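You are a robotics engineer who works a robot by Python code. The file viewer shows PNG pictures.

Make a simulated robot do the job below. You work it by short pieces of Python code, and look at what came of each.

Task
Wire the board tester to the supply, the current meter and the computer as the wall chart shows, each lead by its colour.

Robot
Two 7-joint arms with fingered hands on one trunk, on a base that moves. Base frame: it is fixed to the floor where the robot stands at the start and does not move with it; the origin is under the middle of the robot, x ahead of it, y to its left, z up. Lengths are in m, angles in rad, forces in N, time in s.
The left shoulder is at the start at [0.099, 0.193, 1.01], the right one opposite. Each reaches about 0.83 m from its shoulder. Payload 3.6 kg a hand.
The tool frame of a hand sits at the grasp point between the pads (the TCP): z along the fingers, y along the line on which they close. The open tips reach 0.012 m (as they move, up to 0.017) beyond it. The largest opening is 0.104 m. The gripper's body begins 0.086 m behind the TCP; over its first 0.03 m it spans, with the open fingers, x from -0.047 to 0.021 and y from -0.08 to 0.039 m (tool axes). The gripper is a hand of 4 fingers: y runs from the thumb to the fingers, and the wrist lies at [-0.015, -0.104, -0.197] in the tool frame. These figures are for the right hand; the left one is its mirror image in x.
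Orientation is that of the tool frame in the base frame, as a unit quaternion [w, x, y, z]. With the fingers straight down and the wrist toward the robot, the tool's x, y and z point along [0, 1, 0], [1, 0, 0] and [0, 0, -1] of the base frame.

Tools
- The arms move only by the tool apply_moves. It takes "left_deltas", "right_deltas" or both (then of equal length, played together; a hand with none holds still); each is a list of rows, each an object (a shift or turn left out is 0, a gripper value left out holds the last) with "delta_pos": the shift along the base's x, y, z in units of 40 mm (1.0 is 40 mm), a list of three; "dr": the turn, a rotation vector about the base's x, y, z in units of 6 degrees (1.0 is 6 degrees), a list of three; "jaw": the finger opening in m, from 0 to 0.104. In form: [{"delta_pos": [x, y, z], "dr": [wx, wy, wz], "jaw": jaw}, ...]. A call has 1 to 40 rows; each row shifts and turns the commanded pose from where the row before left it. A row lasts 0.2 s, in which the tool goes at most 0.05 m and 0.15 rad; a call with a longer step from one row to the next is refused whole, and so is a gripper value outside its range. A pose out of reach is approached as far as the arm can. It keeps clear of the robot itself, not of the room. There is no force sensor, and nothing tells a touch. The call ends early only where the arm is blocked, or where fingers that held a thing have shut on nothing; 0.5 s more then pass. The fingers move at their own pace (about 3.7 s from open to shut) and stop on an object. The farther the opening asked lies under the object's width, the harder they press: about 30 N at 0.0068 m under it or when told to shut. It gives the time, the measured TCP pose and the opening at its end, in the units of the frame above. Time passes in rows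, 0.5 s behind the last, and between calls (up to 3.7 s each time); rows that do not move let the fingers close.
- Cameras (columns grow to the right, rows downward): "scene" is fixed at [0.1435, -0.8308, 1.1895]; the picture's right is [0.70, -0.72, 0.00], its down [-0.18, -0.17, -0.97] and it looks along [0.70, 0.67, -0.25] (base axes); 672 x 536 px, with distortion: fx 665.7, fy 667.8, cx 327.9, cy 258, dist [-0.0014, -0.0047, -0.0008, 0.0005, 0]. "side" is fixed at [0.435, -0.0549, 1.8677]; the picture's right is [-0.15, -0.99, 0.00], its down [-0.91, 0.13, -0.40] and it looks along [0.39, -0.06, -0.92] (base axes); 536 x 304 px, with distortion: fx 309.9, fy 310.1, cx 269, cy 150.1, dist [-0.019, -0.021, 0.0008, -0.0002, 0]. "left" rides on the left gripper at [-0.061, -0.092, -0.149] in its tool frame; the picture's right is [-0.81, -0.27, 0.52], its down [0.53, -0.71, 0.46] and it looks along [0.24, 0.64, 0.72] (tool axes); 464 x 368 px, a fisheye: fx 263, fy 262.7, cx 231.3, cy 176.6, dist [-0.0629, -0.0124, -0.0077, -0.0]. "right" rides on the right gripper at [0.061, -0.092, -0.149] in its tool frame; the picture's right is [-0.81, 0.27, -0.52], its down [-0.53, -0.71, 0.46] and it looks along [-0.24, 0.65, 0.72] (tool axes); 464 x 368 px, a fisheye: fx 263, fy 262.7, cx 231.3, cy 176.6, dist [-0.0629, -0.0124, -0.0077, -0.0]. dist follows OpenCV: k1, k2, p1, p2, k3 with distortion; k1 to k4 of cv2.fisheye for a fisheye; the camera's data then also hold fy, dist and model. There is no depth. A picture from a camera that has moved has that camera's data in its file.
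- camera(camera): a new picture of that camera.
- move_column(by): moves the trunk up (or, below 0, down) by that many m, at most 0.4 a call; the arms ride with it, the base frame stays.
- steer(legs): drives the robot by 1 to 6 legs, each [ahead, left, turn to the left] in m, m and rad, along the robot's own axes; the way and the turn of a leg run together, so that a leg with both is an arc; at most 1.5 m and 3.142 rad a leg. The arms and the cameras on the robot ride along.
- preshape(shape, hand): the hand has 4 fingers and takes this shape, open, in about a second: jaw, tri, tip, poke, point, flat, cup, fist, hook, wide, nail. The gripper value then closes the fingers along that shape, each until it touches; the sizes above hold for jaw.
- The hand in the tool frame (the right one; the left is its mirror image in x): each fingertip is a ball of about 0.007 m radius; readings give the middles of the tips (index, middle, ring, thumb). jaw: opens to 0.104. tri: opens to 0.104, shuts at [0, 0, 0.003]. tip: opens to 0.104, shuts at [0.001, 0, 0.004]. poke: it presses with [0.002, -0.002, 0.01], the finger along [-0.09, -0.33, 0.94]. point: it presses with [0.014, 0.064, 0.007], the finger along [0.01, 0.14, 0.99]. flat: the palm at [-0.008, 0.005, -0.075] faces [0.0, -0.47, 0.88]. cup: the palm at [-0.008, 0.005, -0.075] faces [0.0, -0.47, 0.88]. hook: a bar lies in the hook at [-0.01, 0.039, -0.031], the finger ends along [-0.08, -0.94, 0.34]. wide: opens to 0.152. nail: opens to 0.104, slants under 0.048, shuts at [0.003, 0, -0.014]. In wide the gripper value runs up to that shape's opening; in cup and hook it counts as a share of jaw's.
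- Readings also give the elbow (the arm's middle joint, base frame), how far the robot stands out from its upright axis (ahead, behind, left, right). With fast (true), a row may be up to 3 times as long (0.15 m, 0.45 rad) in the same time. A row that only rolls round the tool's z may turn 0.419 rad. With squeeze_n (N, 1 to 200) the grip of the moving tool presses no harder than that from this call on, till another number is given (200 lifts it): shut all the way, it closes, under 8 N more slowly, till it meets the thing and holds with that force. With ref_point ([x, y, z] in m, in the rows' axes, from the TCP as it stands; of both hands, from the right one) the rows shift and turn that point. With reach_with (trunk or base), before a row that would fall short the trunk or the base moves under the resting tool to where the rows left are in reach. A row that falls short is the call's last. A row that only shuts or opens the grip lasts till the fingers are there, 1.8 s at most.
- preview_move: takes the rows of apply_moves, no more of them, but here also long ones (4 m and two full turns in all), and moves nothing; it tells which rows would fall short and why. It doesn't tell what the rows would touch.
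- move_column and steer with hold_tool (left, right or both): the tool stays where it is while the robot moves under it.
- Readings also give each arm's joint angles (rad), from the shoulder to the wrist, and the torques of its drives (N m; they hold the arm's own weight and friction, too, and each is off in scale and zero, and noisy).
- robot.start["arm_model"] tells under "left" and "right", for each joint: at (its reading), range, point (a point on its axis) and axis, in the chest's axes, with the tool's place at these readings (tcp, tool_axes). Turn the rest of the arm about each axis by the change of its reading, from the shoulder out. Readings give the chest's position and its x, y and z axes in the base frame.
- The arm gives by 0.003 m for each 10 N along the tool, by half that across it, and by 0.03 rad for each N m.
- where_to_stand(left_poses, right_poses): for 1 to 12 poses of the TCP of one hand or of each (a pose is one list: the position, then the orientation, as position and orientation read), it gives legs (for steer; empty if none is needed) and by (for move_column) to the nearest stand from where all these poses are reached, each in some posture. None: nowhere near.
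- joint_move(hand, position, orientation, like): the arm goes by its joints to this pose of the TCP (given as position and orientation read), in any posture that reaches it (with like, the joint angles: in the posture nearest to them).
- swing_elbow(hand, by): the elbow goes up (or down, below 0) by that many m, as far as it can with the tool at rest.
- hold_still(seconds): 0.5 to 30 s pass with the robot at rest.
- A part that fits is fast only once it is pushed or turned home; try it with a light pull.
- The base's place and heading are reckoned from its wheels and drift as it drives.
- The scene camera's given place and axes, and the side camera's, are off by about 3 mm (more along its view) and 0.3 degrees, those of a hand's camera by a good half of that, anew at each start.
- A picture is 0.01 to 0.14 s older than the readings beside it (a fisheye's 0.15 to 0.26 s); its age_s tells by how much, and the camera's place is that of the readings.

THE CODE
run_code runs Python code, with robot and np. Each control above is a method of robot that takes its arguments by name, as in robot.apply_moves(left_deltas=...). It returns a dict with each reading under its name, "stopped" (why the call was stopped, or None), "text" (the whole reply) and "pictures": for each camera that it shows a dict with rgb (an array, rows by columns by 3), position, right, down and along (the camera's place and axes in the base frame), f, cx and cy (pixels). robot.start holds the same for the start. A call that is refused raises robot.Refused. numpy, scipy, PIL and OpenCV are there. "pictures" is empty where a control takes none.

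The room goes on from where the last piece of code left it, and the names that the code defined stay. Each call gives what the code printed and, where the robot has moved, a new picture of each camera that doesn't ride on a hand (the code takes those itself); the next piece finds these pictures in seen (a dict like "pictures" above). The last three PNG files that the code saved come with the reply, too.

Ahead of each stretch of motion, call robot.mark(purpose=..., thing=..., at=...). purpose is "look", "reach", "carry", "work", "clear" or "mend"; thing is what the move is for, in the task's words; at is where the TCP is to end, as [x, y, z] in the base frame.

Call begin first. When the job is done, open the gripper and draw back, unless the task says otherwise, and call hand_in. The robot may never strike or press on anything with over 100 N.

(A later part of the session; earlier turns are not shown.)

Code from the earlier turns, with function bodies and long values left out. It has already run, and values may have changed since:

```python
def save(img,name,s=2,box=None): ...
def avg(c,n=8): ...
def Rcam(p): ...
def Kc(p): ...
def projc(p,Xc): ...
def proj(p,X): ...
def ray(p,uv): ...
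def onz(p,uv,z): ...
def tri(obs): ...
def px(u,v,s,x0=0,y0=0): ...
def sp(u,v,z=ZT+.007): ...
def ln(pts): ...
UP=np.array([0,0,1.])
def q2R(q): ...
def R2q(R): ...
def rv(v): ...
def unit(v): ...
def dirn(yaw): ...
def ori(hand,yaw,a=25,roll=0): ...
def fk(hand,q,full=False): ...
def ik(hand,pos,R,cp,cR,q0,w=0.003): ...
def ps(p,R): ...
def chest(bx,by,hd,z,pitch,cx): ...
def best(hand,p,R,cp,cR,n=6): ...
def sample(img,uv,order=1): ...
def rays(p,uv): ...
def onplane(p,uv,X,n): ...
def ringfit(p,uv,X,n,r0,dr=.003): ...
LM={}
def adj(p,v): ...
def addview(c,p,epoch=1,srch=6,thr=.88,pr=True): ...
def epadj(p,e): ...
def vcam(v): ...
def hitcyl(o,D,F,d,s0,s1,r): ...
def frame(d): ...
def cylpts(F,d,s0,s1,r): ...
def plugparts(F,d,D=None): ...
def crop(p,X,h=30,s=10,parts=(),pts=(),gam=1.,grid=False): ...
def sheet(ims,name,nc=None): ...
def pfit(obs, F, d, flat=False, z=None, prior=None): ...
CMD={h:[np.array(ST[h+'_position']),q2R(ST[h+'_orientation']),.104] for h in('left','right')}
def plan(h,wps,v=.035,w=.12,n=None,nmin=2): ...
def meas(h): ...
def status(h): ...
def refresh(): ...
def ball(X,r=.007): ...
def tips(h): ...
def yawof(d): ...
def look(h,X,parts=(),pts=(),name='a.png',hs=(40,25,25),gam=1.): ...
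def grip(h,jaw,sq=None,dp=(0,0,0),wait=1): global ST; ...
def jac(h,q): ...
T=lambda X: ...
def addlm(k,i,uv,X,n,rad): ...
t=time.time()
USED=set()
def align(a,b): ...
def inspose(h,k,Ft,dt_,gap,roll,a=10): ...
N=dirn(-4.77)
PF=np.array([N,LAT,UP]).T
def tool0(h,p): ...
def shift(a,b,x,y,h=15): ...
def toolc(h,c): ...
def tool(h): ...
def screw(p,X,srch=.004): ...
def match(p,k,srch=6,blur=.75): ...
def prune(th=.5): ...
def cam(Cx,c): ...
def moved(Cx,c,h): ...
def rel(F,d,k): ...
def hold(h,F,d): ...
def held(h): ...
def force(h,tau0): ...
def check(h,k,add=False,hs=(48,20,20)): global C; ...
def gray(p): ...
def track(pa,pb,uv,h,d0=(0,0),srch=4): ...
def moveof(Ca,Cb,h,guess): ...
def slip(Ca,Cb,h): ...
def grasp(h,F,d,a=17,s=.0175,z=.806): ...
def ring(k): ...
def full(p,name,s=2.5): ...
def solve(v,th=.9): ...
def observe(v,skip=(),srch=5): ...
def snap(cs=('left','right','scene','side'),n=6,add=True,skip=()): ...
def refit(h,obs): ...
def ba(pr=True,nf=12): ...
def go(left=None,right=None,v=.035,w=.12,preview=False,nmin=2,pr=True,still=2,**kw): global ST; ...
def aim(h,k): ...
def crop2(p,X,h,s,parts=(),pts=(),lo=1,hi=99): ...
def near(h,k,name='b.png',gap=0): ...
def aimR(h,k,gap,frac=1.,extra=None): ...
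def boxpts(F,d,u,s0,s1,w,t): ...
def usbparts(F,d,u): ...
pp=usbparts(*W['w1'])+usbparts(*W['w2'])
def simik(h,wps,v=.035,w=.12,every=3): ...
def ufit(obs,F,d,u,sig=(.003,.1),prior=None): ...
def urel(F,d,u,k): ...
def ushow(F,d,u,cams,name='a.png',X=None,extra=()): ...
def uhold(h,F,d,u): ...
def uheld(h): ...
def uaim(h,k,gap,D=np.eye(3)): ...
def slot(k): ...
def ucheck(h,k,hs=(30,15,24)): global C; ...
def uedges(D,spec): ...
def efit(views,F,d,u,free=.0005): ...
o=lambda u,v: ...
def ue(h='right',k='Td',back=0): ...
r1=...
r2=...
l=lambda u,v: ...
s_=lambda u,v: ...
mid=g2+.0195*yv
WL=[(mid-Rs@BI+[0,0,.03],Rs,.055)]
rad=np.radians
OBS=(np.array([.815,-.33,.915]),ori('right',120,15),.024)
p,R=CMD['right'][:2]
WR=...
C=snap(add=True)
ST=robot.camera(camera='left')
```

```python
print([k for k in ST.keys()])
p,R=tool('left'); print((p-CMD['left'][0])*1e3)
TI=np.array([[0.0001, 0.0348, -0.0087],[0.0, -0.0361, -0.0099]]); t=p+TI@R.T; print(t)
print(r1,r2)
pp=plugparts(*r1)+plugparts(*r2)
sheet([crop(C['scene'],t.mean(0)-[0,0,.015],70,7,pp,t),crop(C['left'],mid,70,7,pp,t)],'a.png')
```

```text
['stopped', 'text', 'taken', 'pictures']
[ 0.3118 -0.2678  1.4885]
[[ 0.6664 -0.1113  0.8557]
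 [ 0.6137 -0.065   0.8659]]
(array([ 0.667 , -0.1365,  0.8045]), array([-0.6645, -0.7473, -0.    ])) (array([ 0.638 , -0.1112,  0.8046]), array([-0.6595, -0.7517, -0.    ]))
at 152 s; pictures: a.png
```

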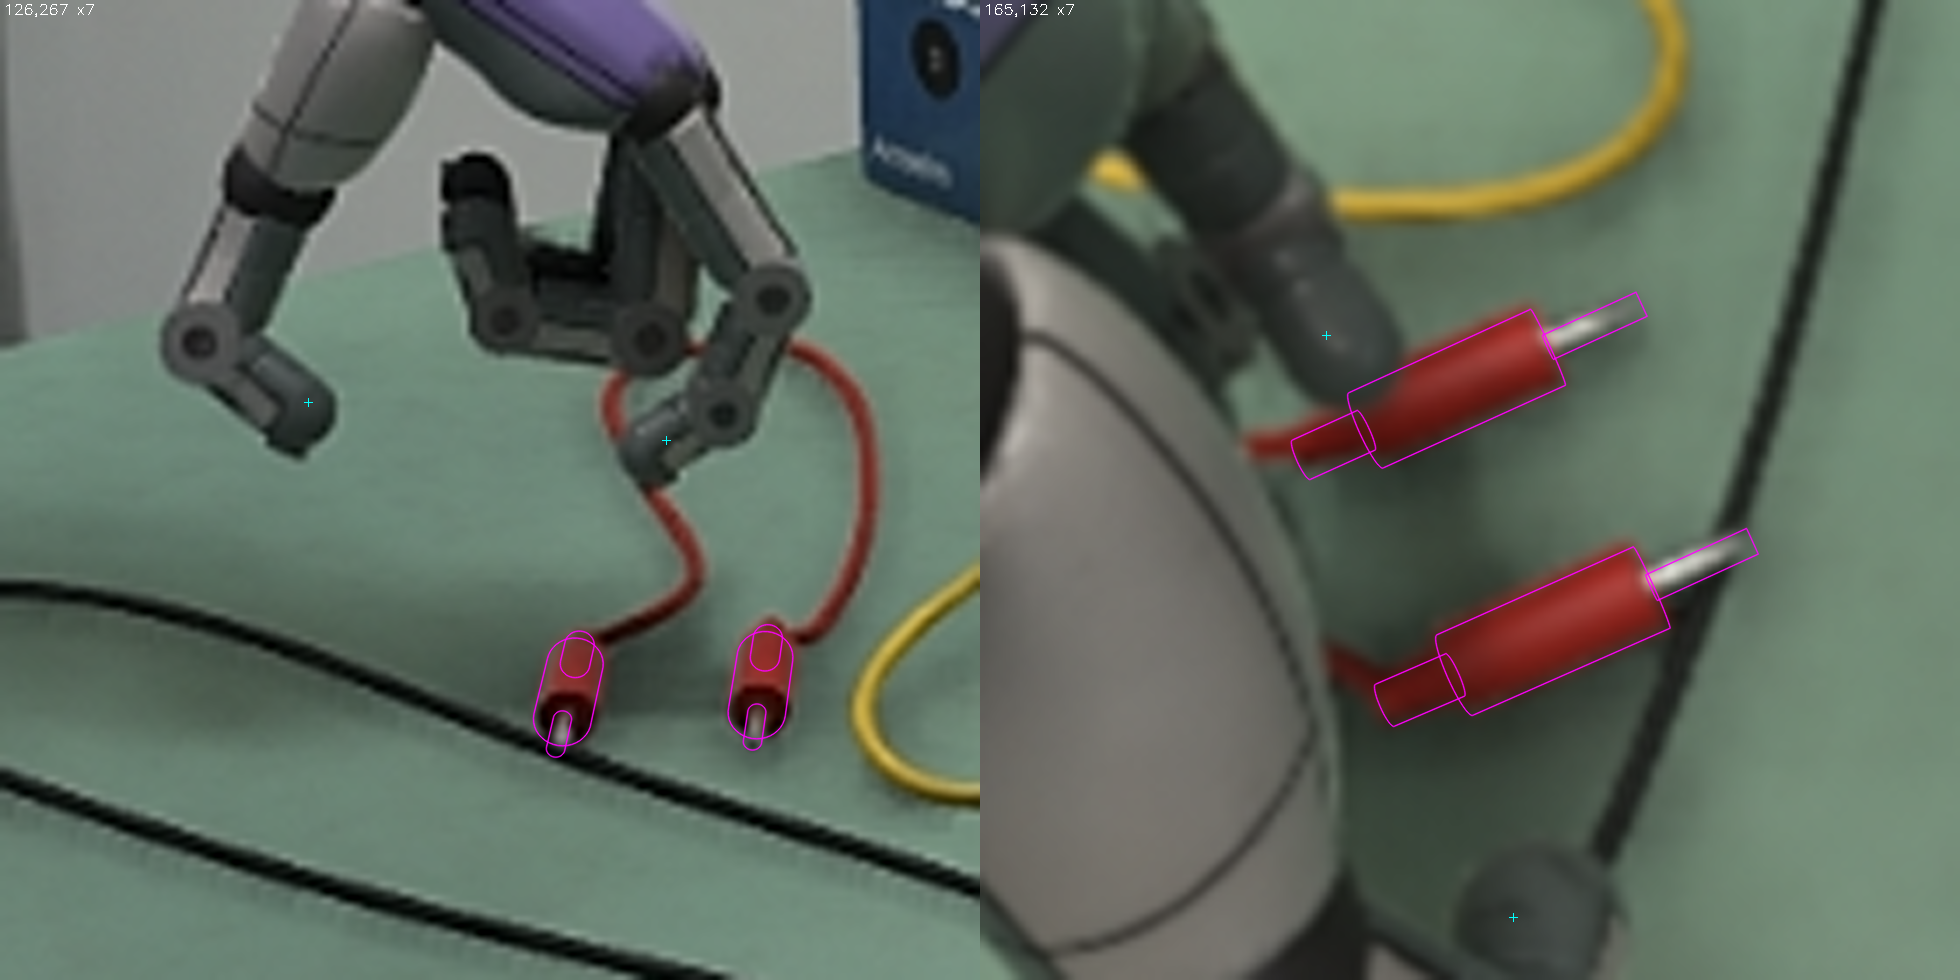

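```python
h='left'
d=r1[1]; yv=np.cross(UP,d); off=np.array([0.0002,0,.0012])
Rs=ori(h,-131.3,14,18); BI=np.array([0,.0348,-.0087])
b0=r2[0]-.016*d+.0178*yv; b0[2]=.8112
P=lambda b:b-Rs@BI-off
Tg,Rg=grasp(h,r1[0].copy(),r1[1])
Tg=Tg-off
robot.mark(purpose='work',thing='red lead plug (make room beside its twin)',at=P(b0-.021*yv).tolist())
go(left=[(P(b0+.014*UP),Rs),(P(b0),Rs),(P(b0-.021*yv),Rs)],v=.010,still=0)
robot.mark(purpose='reach',thing='red lead plug',at=Tg.tolist())
go(left=[(P(b0-.016*yv+.022*UP),Rs,.055),(Tg+.025*UP,Rg,.024)],v=.018,still=3)
C=snap(add=False)
t=tips(h); pp=plugparts(*r1)+plugparts(*r2); print((tool(h)[0]-CMD[h][0])*1e3)
sheet([crop(C['scene'],t.mean(0)-[0,0,.01],70,7,pp,t),crop(C['left'],mid,70,7,pp,t)],'a.png')
```

```text
left t 154.0 pos [ 0.6168 -0.0735  0.8136] err mm [-1.1  1.7  0.9] deg [ 0.1 -0.4  0.1] w 0.0545 
  q [1.237, 1.136, -1.222, 2.272, 1.08, -1.079, 0.574] tau [8.56, 5.76, 7.46, 1.96, 0.18, 0.38, 0.22] elbow [0.4951, 0.2538, 1.0678] 
  tips [[-0.0002, 0.0339, -0.0096], [0.0085, -0.0045, -0.0484], [0.024, -0.007, -0.0558], [0.0, -0.0361, -0.0099]]
left t 157.1 pos [ 0.6753 -0.1236  0.8147] err mm [-2.8  1.3 -0.4] deg [-0.1 -0.2  0.1] w 0.0231 
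  q [1.162, 1.066, -1.162, 2.152, 1.0, -0.759, 0.496] tau [9.83, 5.42, 8.16, 2.29, 0.06, 0.65, 0.25] elbow [0.4967, 0.2465, 1.0461] 
  tips [[-0.0027, 0.0192, -0.0144], [0.0097, -0.0038, -0.0473], [0.0254, -0.0074, -0.0547], [-0.0022, -0.0203, -0.0149]]
left Tm t2 pM2 pT1 pT3 sT1 d [-0.1 -0.3 -0.5  0.3 -1.5  0.5] rms 0.05
right Sm Sp Mi c5 t1 t2 t3 t4 pS pM1 pM2 pT1 pC1 sS2 sM1 sM2 sT1 sT2 sC1 d [ 0.2  0.7  0.2 -0.8 -0.1 -0.7] rms 0.13
[ 0.7445 -0.8566  0.0576]
at 157 s; pictures: scene, side, a.png
```

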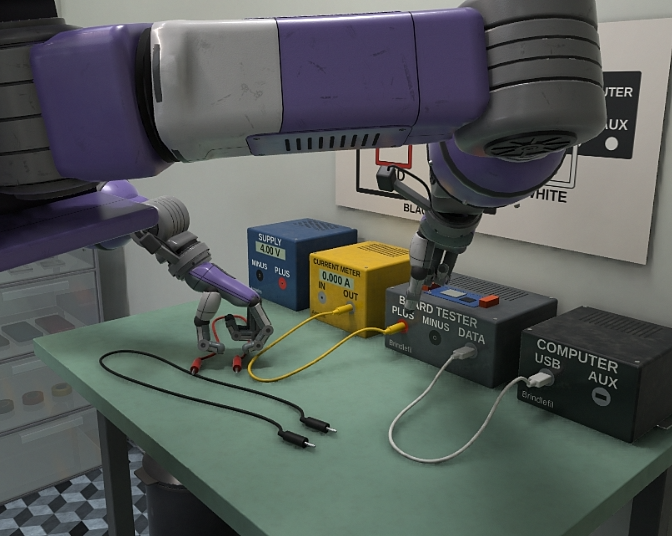

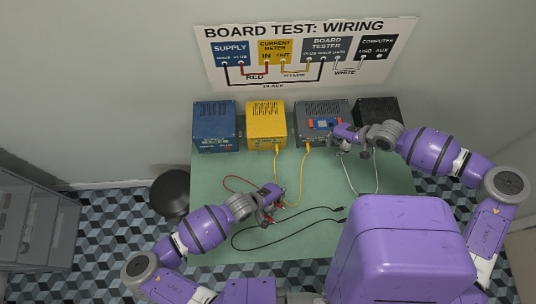

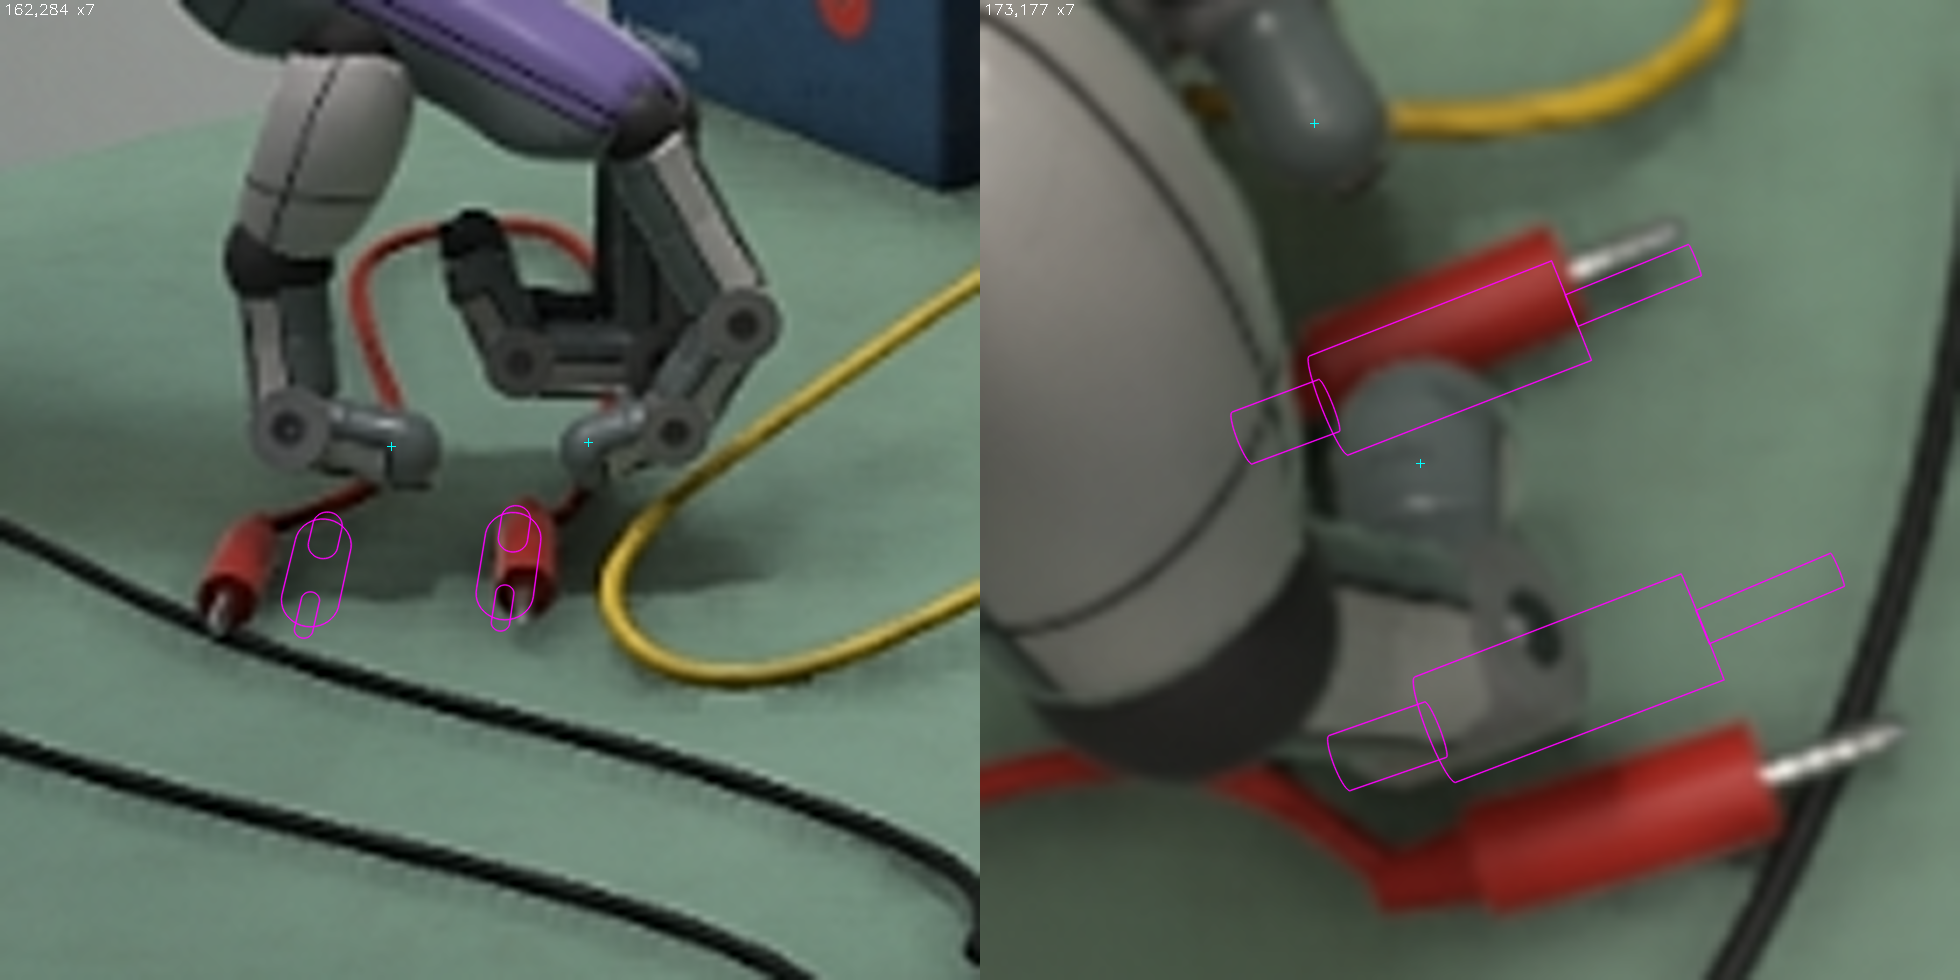

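```python
cl=C['left']
r1=pfit([(cl,px(589,273,7,173,177),0),(cl,px(697,230,7,173,177),.014),(cl,px(340,376,7,173,177),None)],*r1,flat=True,z=.8046)
r2=pfit([(cl,px(782,777,7,173,177),0),(cl,px(920,732,7,173,177),.014),(cl,px(500,860,7,173,177),-.0275)],*r2,flat=True,z=.8046)
d=r1[1]; yv=np.cross(UP,d)
for u in[(420,118),(520,122),(620,100),(215,102)]:
    X=onz(cl,px(*u,7,173,177),.8015); print(np.round([(X-r1[0])@d,(X-r1[0])@yv],4))
for u in[(400,885),(330,830),(260,785),(100,765),(10,780)]:
    X=onz(cl,px(*u,7,173,177),.8015); print('red',np.round([(X-r1[0])@d,(X-r1[0])@yv],4))
print((r2[0]-r1[0])@yv)
pp=plugparts(*r1)+plugparts(*r2)
sheet([crop(C['scene'],mid,35,14,pp),crop(C['right'],mid,35,14,pp)],'a.png')
```

```text
F [ 0.6698 -0.1396  0.8046] yaw -130.9 pitch -0.0 res [-0.9  0.6  0.9 -0.6 -0.1 -0.  -0.1  0.  -0.   0.   0.  -0. ]
F [ 0.6256 -0.1     0.8046] yaw -136.3 pitch 0.0 res [-0.2  0.2  0.6 -0.3 -0.4  0.   0.  -0.1 -0.   0.   0.  -0.   0. ]
[-0.0102  0.0301]
[0.0004 0.0241]
[0.0119 0.0215]
[-0.033   0.0443]
red [-0.0386 -0.0552]
red [-0.0436 -0.0472]
red [-0.0492 -0.0402]
red [-0.0654 -0.0325]
red [-0.0759 -0.0311]
-0.05934706229529149
at 157 s; pictures: a.png
```

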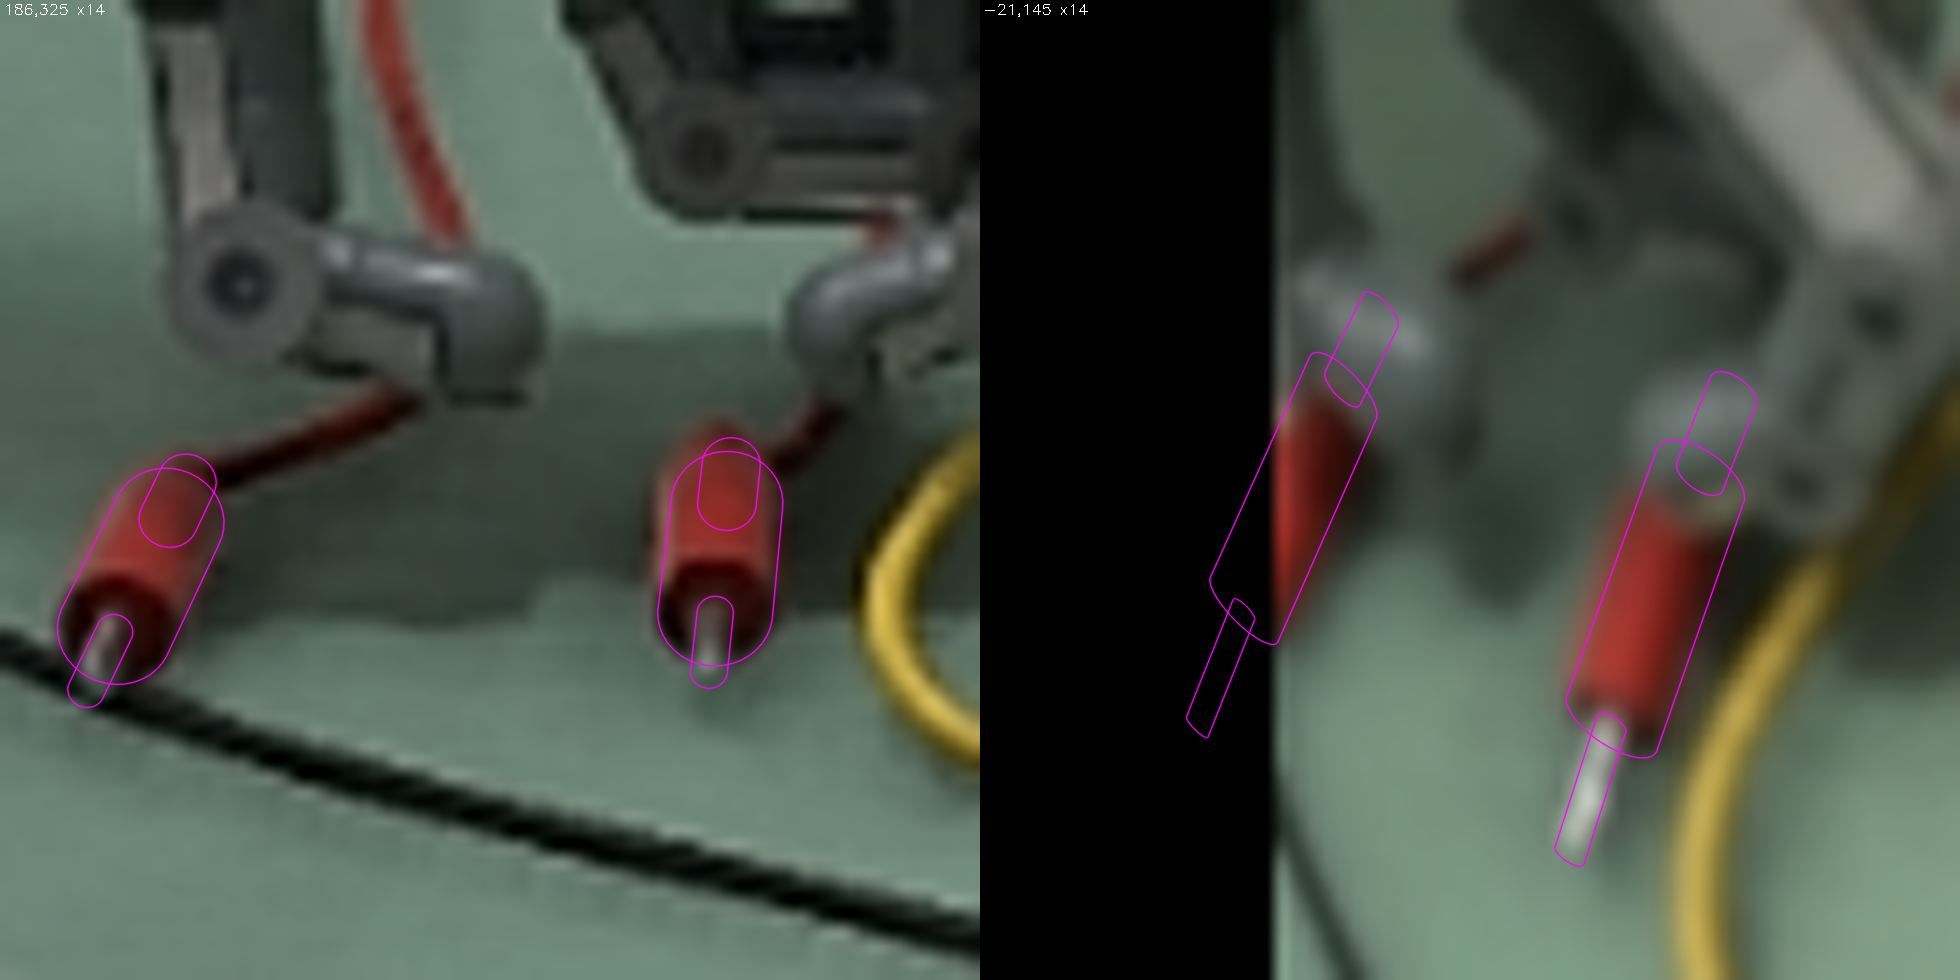

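```python
h='left'
Tg,Rg=grasp(h,r1[0].copy()-.0004*r1[1]-.0004*yv,r1[1],z=.8063); Tg=Tg-np.array([.0005,-.0006,0])
robot.mark(purpose='reach',thing='red lead plug',at=Tg.tolist())
tau0=np.array(ST['left_joint torques'])
go(left=[(Tg,Rg)],v=.008,still=1)
print(force(h,tau0))
grip(h,0,5,wait=2)
C=snap(add=False); print((tool(h)[0]-CMD[h][0])*1e3, force(h,tau0))
t=tips(h); pp=plugparts(*r1)
look(h,r1[0]-.01*r1[1],pp,t)
```

```text
left t 158.8 pos [ 0.6803 -0.1256  0.7943] err mm [-0.1  1.1  2.7] deg [-0.1 -0.4  0.3] w 0.0236 
  q [1.152, 1.042, -1.206, 2.103, 0.946, -0.71, 0.517] tau [7.94, 5.33, 6.62, 1.3, -0.08, 0.34, 0.14] elbow [0.4989, 0.2353, 1.0408] 
  tips [[-0.0027, 0.0192, -0.0144], [0.0097, -0.0038, -0.0473], [0.0254, -0.0074, -0.0547], [-0.0035, -0.0201, -0.0145]]
[-1.1  1.8  5.9]
None
left t 161.2 pos [ 0.6798 -0.1259  0.7923] err mm [-0.6  0.8  0.7] deg [-0.3 -0.3  0.5] w 0.0122 
  q [1.152, 1.04, -1.206, 2.101, 0.944, -0.709, 0.517] tau [8.05, 6.27, 6.38, 2.22, 0.32, 0.02, 0.15] elbow [0.5004, 0.2379, 1.0381] 
  tips [[-0.0033, 0.0131, -0.0152], [0.009, -0.0035, -0.055], [0.0248, -0.0062, -0.0632], [-0.0028, -0.0116, -0.0169]]
left Tm t2 pM2 pT1 pT2 sT1 d [ 0.5 -0.6 -0.   0.4 -0.5  1.5] rms 0.08
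right Sm Sp Mi c5 t1 t2 t3 t4 pS pM1 pM2 pT1 pC1 sS2 sM1 sM2 sT1 sT2 sC1 d [ 0.2  0.7  0.2 -0.8 -0.  -0.8] rms 0.14
[ 2.2556 -1.1532  1.2993] [ 2.9 -1.2  1.8]
at 161 s; pictures: scene, side, a.png
```

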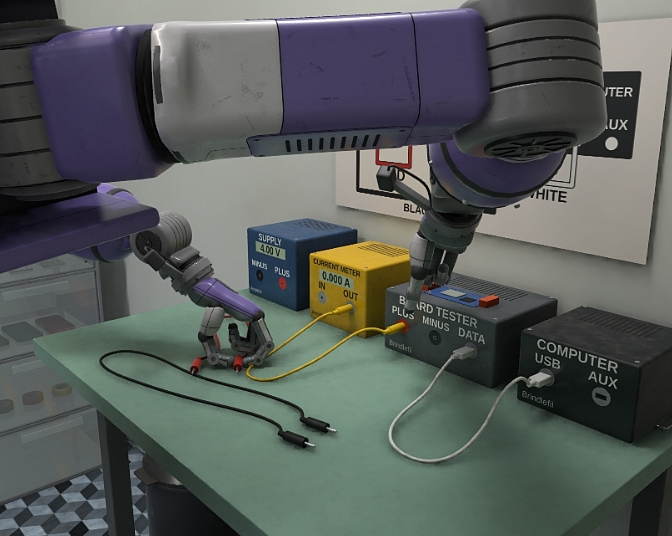

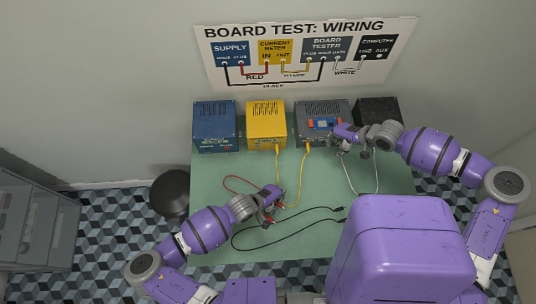

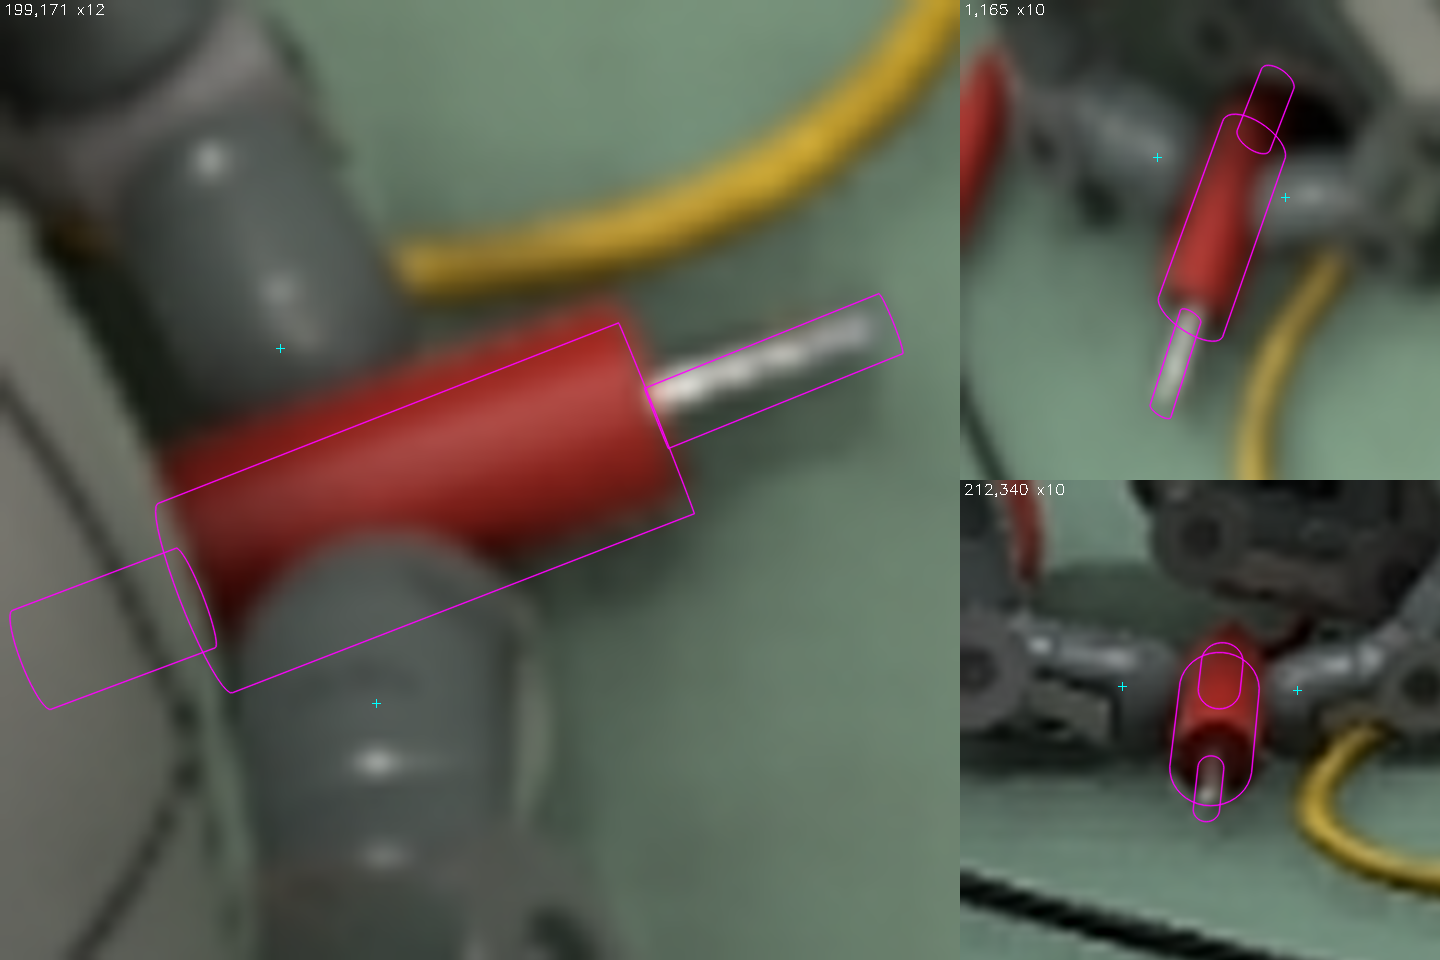

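```python
C0=C
C=snap(add=False); print((tool(h)[0]-CMD[h][0])*1e3); slip(C0,C,h)
print(robot.camera(camera='left')['text'][:600])
look(h,r1[0]-.01*r1[1],(),(),hs=(40,20,15),gam=.75)
```

```text
left Tm t2 pM2 pT1 pT2 sT1 d [ 0.5 -0.6 -0.   0.5 -0.5  1.5] rms 0.06
right Sm Sp Mi c5 t1 t2 t3 t4 pS pM1 pM2 pT1 pC1 sS2 sM1 sM2 sT1 sT2 sC1 d [ 0.2  0.7  0.2 -0.8 -0.  -0.8] rms 0.14
[ 2.2583 -1.1159  1.3009]
plug, thumb, index px [array([0., 0.]), array([0., 0.]), array([0., 0.])]
taken
at 161 s; pictures: a.png
```

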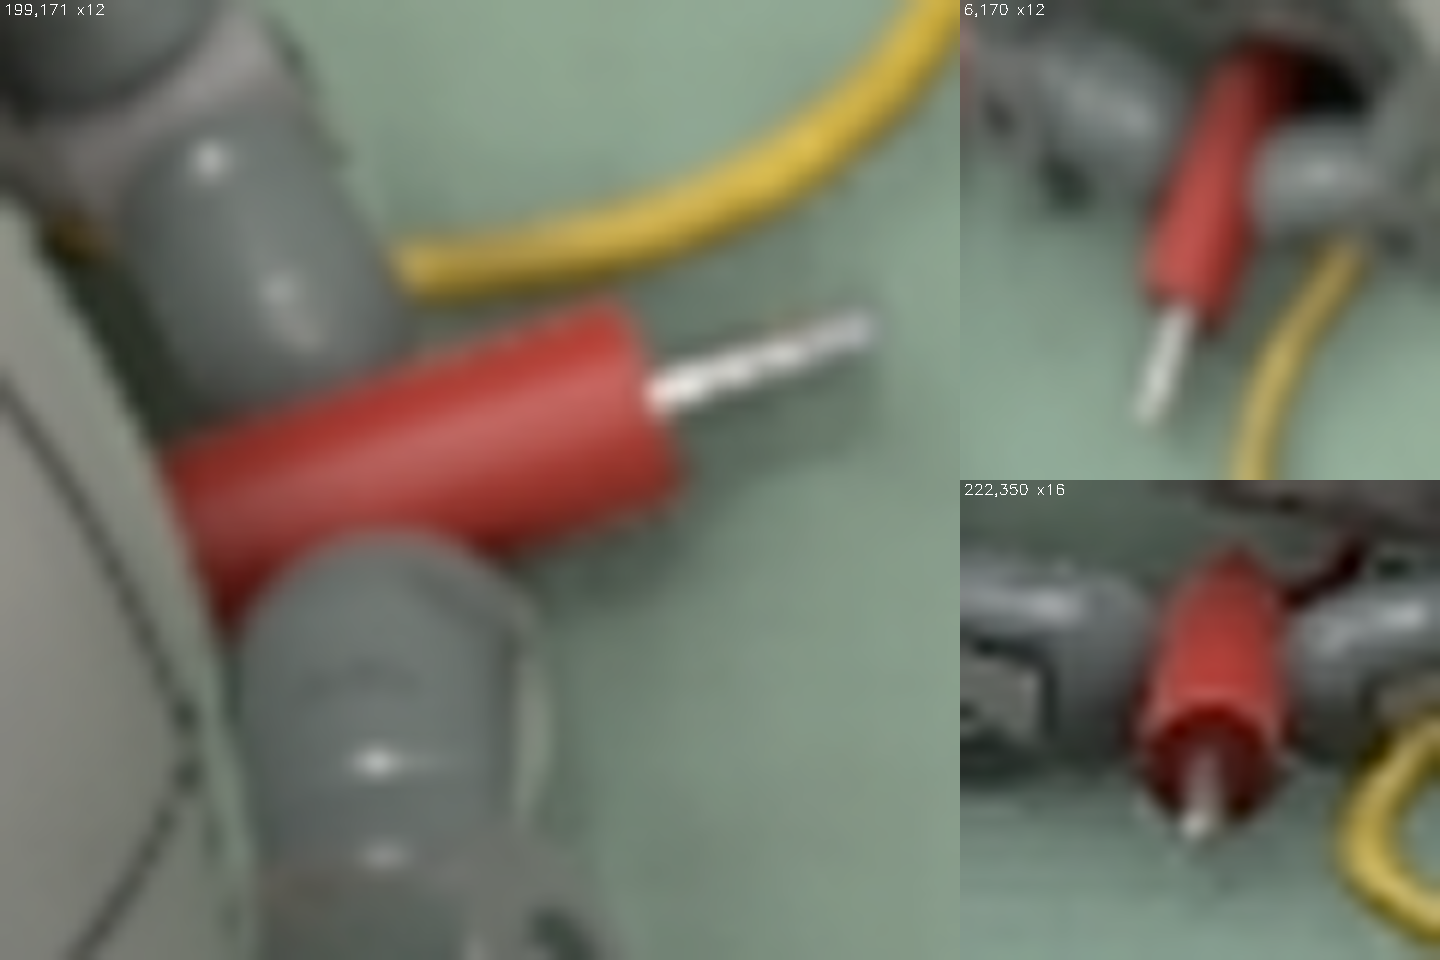

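```python
cl,cr,cs=C['left'],C['right'],C['scene']
F,d=pfit([(cl,px(650,398,12,199,171),0),(cl,px(878,326,12,199,171),.014),(cl,px(200,555,12,199,171),None),
          (cr,px(222,308,12,6,170),0),(cr,px(186,424,12,6,170),.014),(cr,px(298,65,12,6,170),None),
          (cs,px(250,285,16,222,350),0),(cs,px(238,342,16,222,350),.0135),(cs,px(278,115,16,222,350),-.0365)],*r1)
hold(h,F,d); p,R=tool(h); Ft,dt_=(F-p)@R,d@R; print(Ft,dt_)
Cg=C
Ti,Ri=inspose(h,'Sp',Ft,dt_,.028,14,17)
p,R=CMD[h][:2]
W=[(p+[0,0,.03],R),(np.array([.745,-.065,.862]),ori(h,-68,17,8)),(Ti-.02*N+[0,0,.008],Ri),(Ti,Ri)]
go(left=W,v=.025,preview=True); simik(h,W,v=.025)
look(h,F-.01*d,plugparts(F,d),(),hs=(40,20,15),gam=.75)
```

```text
F [ 0.6705 -0.1396  0.8057] yaw -132.5 pitch -1.8 res [-0.7  0.4  0.2 -0.7  0.  -0.4  0.2 -0.5  0.1 -0.6 -0.2  0.  -0.2  0.8 -0.2 -0.4  0.   0.   0.  -0.  -0. ]
[-0.0198 -0.0014 -0.0074] [-0.9464 -0.0321  0.3214]
27 rows: every row is in reach
left fingertips at the last pose, as now bent (base frame): [[0.859, 0.044, 0.842], [0.835, 0.037, 0.88], [0.817, 0.036, 0.883], [0.857, 0.021, 0.85]]
0 [ 0.68 -0.13  0.8 ] [ 1.16  1.04 -1.21  2.11  0.97 -0.72  0.5 ] 0.0000 [0.5  0.24 1.04] [ 0.65 -0.    0.98]
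3 [ 0.68 -0.13  0.83] [ 1.21  1.08 -1.17  2.18  1.   -0.79  0.56] 0.0000 [0.5  0.24 1.05] [ 0.65 -0.    1.01]
6 [ 0.69 -0.11  0.85] [ 1.18  1.09 -1.1   2.25  0.83 -0.91  0.9 ] 0.0000 [0.5  0.25 1.05] [ 0.64 -0.    1.03]
9 [ 0.72 -0.09  0.86] [ 1.15  1.06 -1.02  2.29  0.66 -1.17  1.34] 0.0000 [0.5  0.24 1.05] [ 0.63 -0.02  1.05]
12 [ 0.74 -0.07  0.86] [ 1.16  1.   -0.98  2.27  0.59 -1.42  1.64] 0.0000 [0.51 0.23 1.04] [ 0.64 -0.03  1.06]
15 [ 0.76 -0.04  0.86] [ 1.16  0.94 -0.93  2.2   0.56 -1.58  1.88] 0.0000 [0.52 0.22 1.03] [ 0.66 -0.03  1.06]
18 [ 0.79 -0.01  0.85] [ 1.15  0.87 -0.88  2.08  0.53 -1.76  2.16] 0.0000 [0.53 0.2  1.01] [ 0.69 -0.03  1.05]
21 [0.82 0.02 0.85] [ 1.17  0.79 -0.83  1.91  0.52 -1.86  2.35] 0.0000 [0.54 0.18 1.  ] [ 0.73 -0.03  1.05]
24 [0.85 0.03 0.84] [ 1.22  0.72 -0.83  1.73  0.49 -1.83  2.36] 0.0000 [0.55 0.17 1.  ] [ 0.77 -0.02  1.04]
26 [0.86 0.03 0.83] [ 1.24  0.69 -0.84  1.67  0.48 -1.8   2.34] 0.0000 [0.56 0.16 1.  ] [ 0.78 -0.03  1.03]
at 161 s; pictures: scene, side, a.png
```

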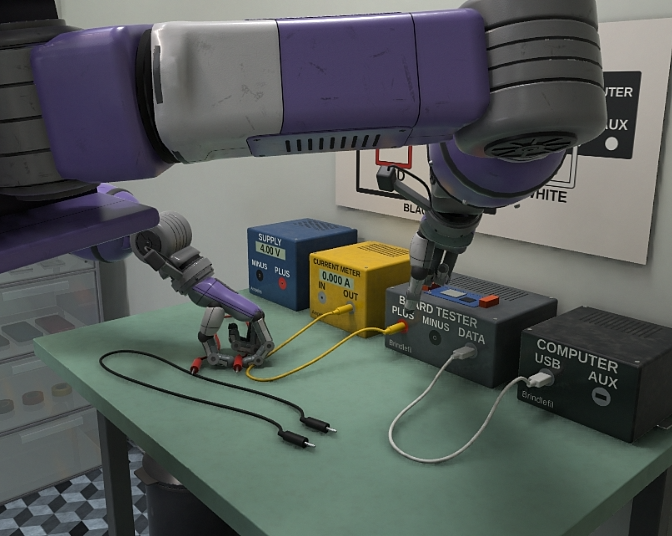

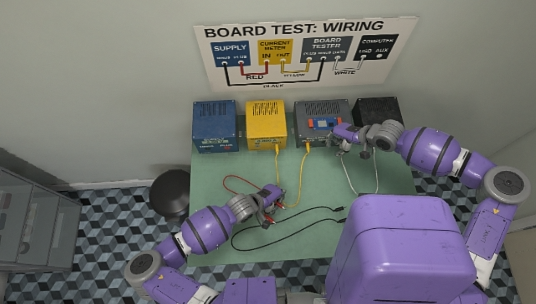

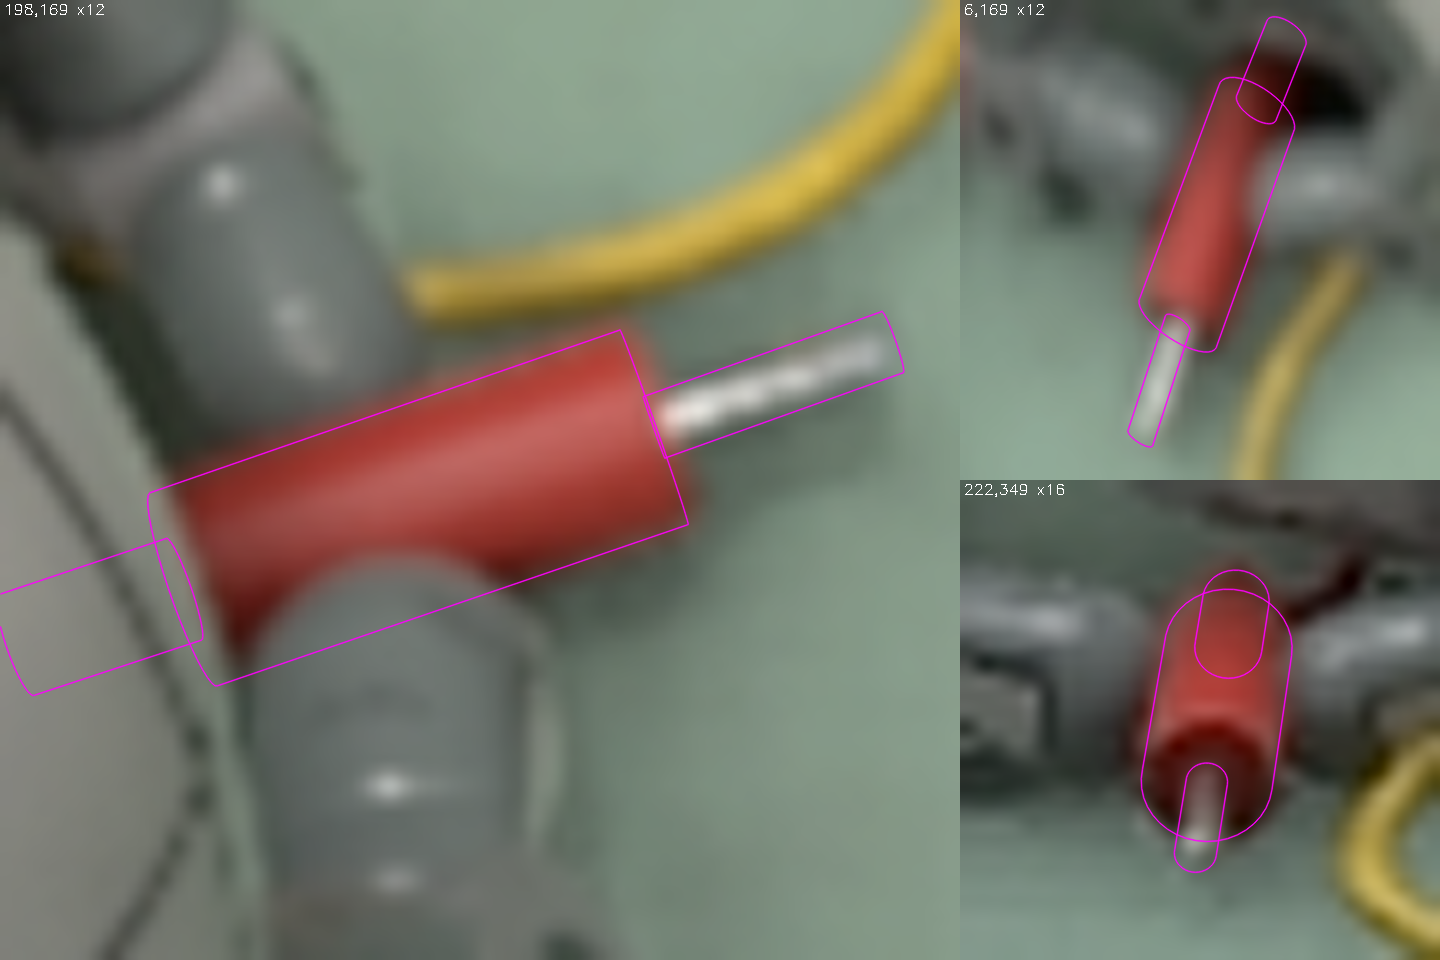

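```python
robot.mark(purpose='carry',thing='red lead plug to supply PLUS',at=(Ti+.028*N).tolist())
def ymask(im):
    a=im[340:392,240:275].astype(float); m=(a[...,0]>1.15*a[...,1]-10)&(a[...,1]>1.5*a[...,2])&(a[...,1]>90); y,x=np.nonzero(m); return y.max()+340,x.min()+240,m.sum()
y0=ymask(C['scene']['rgb'])
go(left=[W[0]],v=.008,still=0,squeeze_n=8)
y1=ymask(robot.camera(camera='scene')['pictures']['scene']['rgb']); print(y0,y1)
if abs(y1[0]-y0[0])<5 and ST['left_grip_width']>.004:
    go(left=W[1:],v=.025,squeeze_n=12,still=3)
tau0=np.array(ST['left_joint torques'])
check(h,'Sp',add='left'); slip(Cg,C,h)
save(C['left']['rgb'],'b.png',3); near(h,'Sp','c.png',gap=.014)
```

```text
left t 162.8 pos [ 0.6799 -0.124   0.8215] err mm [-0.5  2.7 -0.1] deg [-0.1 -0.2  0.5] w 0.0097 
  q [1.192, 1.07, -1.175, 2.166, 0.991, -0.77, 0.538] tau [10.2, 6.34, 8.24, 2.54, 0.15, 0.6, 0.2] elbow [0.4998, 0.2402, 1.0499] 
  tips [[-0.0023, 0.012, -0.014], [0.009, -0.0035, -0.055], [0.0246, -0.0048, -0.062], [-0.0031, -0.0111, -0.017]]
(np.int64(379), np.int64(246), np.int64(60)) (np.int64(379), np.int64(246), np.int64(84))
left t 168.5 pos [0.8592 0.0288 0.8319] err mm [-1.7  2.   1.5] deg [0.3 0.2 0. ] w 0.0087 
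  q [1.23, 0.681, -0.822, 1.674, 0.466, -1.817, 2.33] tau [13.91, 4.44, 7.73, 2.34, -0.6, 0.0, 0.19] elbow [0.5599, 0.156, 0.9982] 
  tips [[-0.0035, 0.0104, -0.015], [0.0085, -0.0028, -0.0589], [0.0245, -0.005, -0.0635], [-0.0031, -0.0111, -0.017]]
left Sm vS1 sS2 sM1 d [-2.2  1.4 -0.7  2.1  0.1  2.7] rms 0.14
right Mi c5 t1 t2 t3 t4 pS pM1 pM2 pT1 pC1 sS2 sM1 sM2 sT1 sT2 sC1 d [ 0.1  0.6  0.3 -0.5  0.4 -0.7] rms 0.10
Sp tip (ahead,left,up) mm [-18.1   2.8  -0.1] dir deg (left,up) [-0.3 -0.2]
tool-cmd [-4.1  3.1 -0. ] force [0. 0. 0.]
plug, thumb, index px [array([1.6, 2. ]), array([3.4, 0.2]), array([3.3, 2.9])]
at 169 s; pictures: scene, side, a.png, b.png, c.png
```

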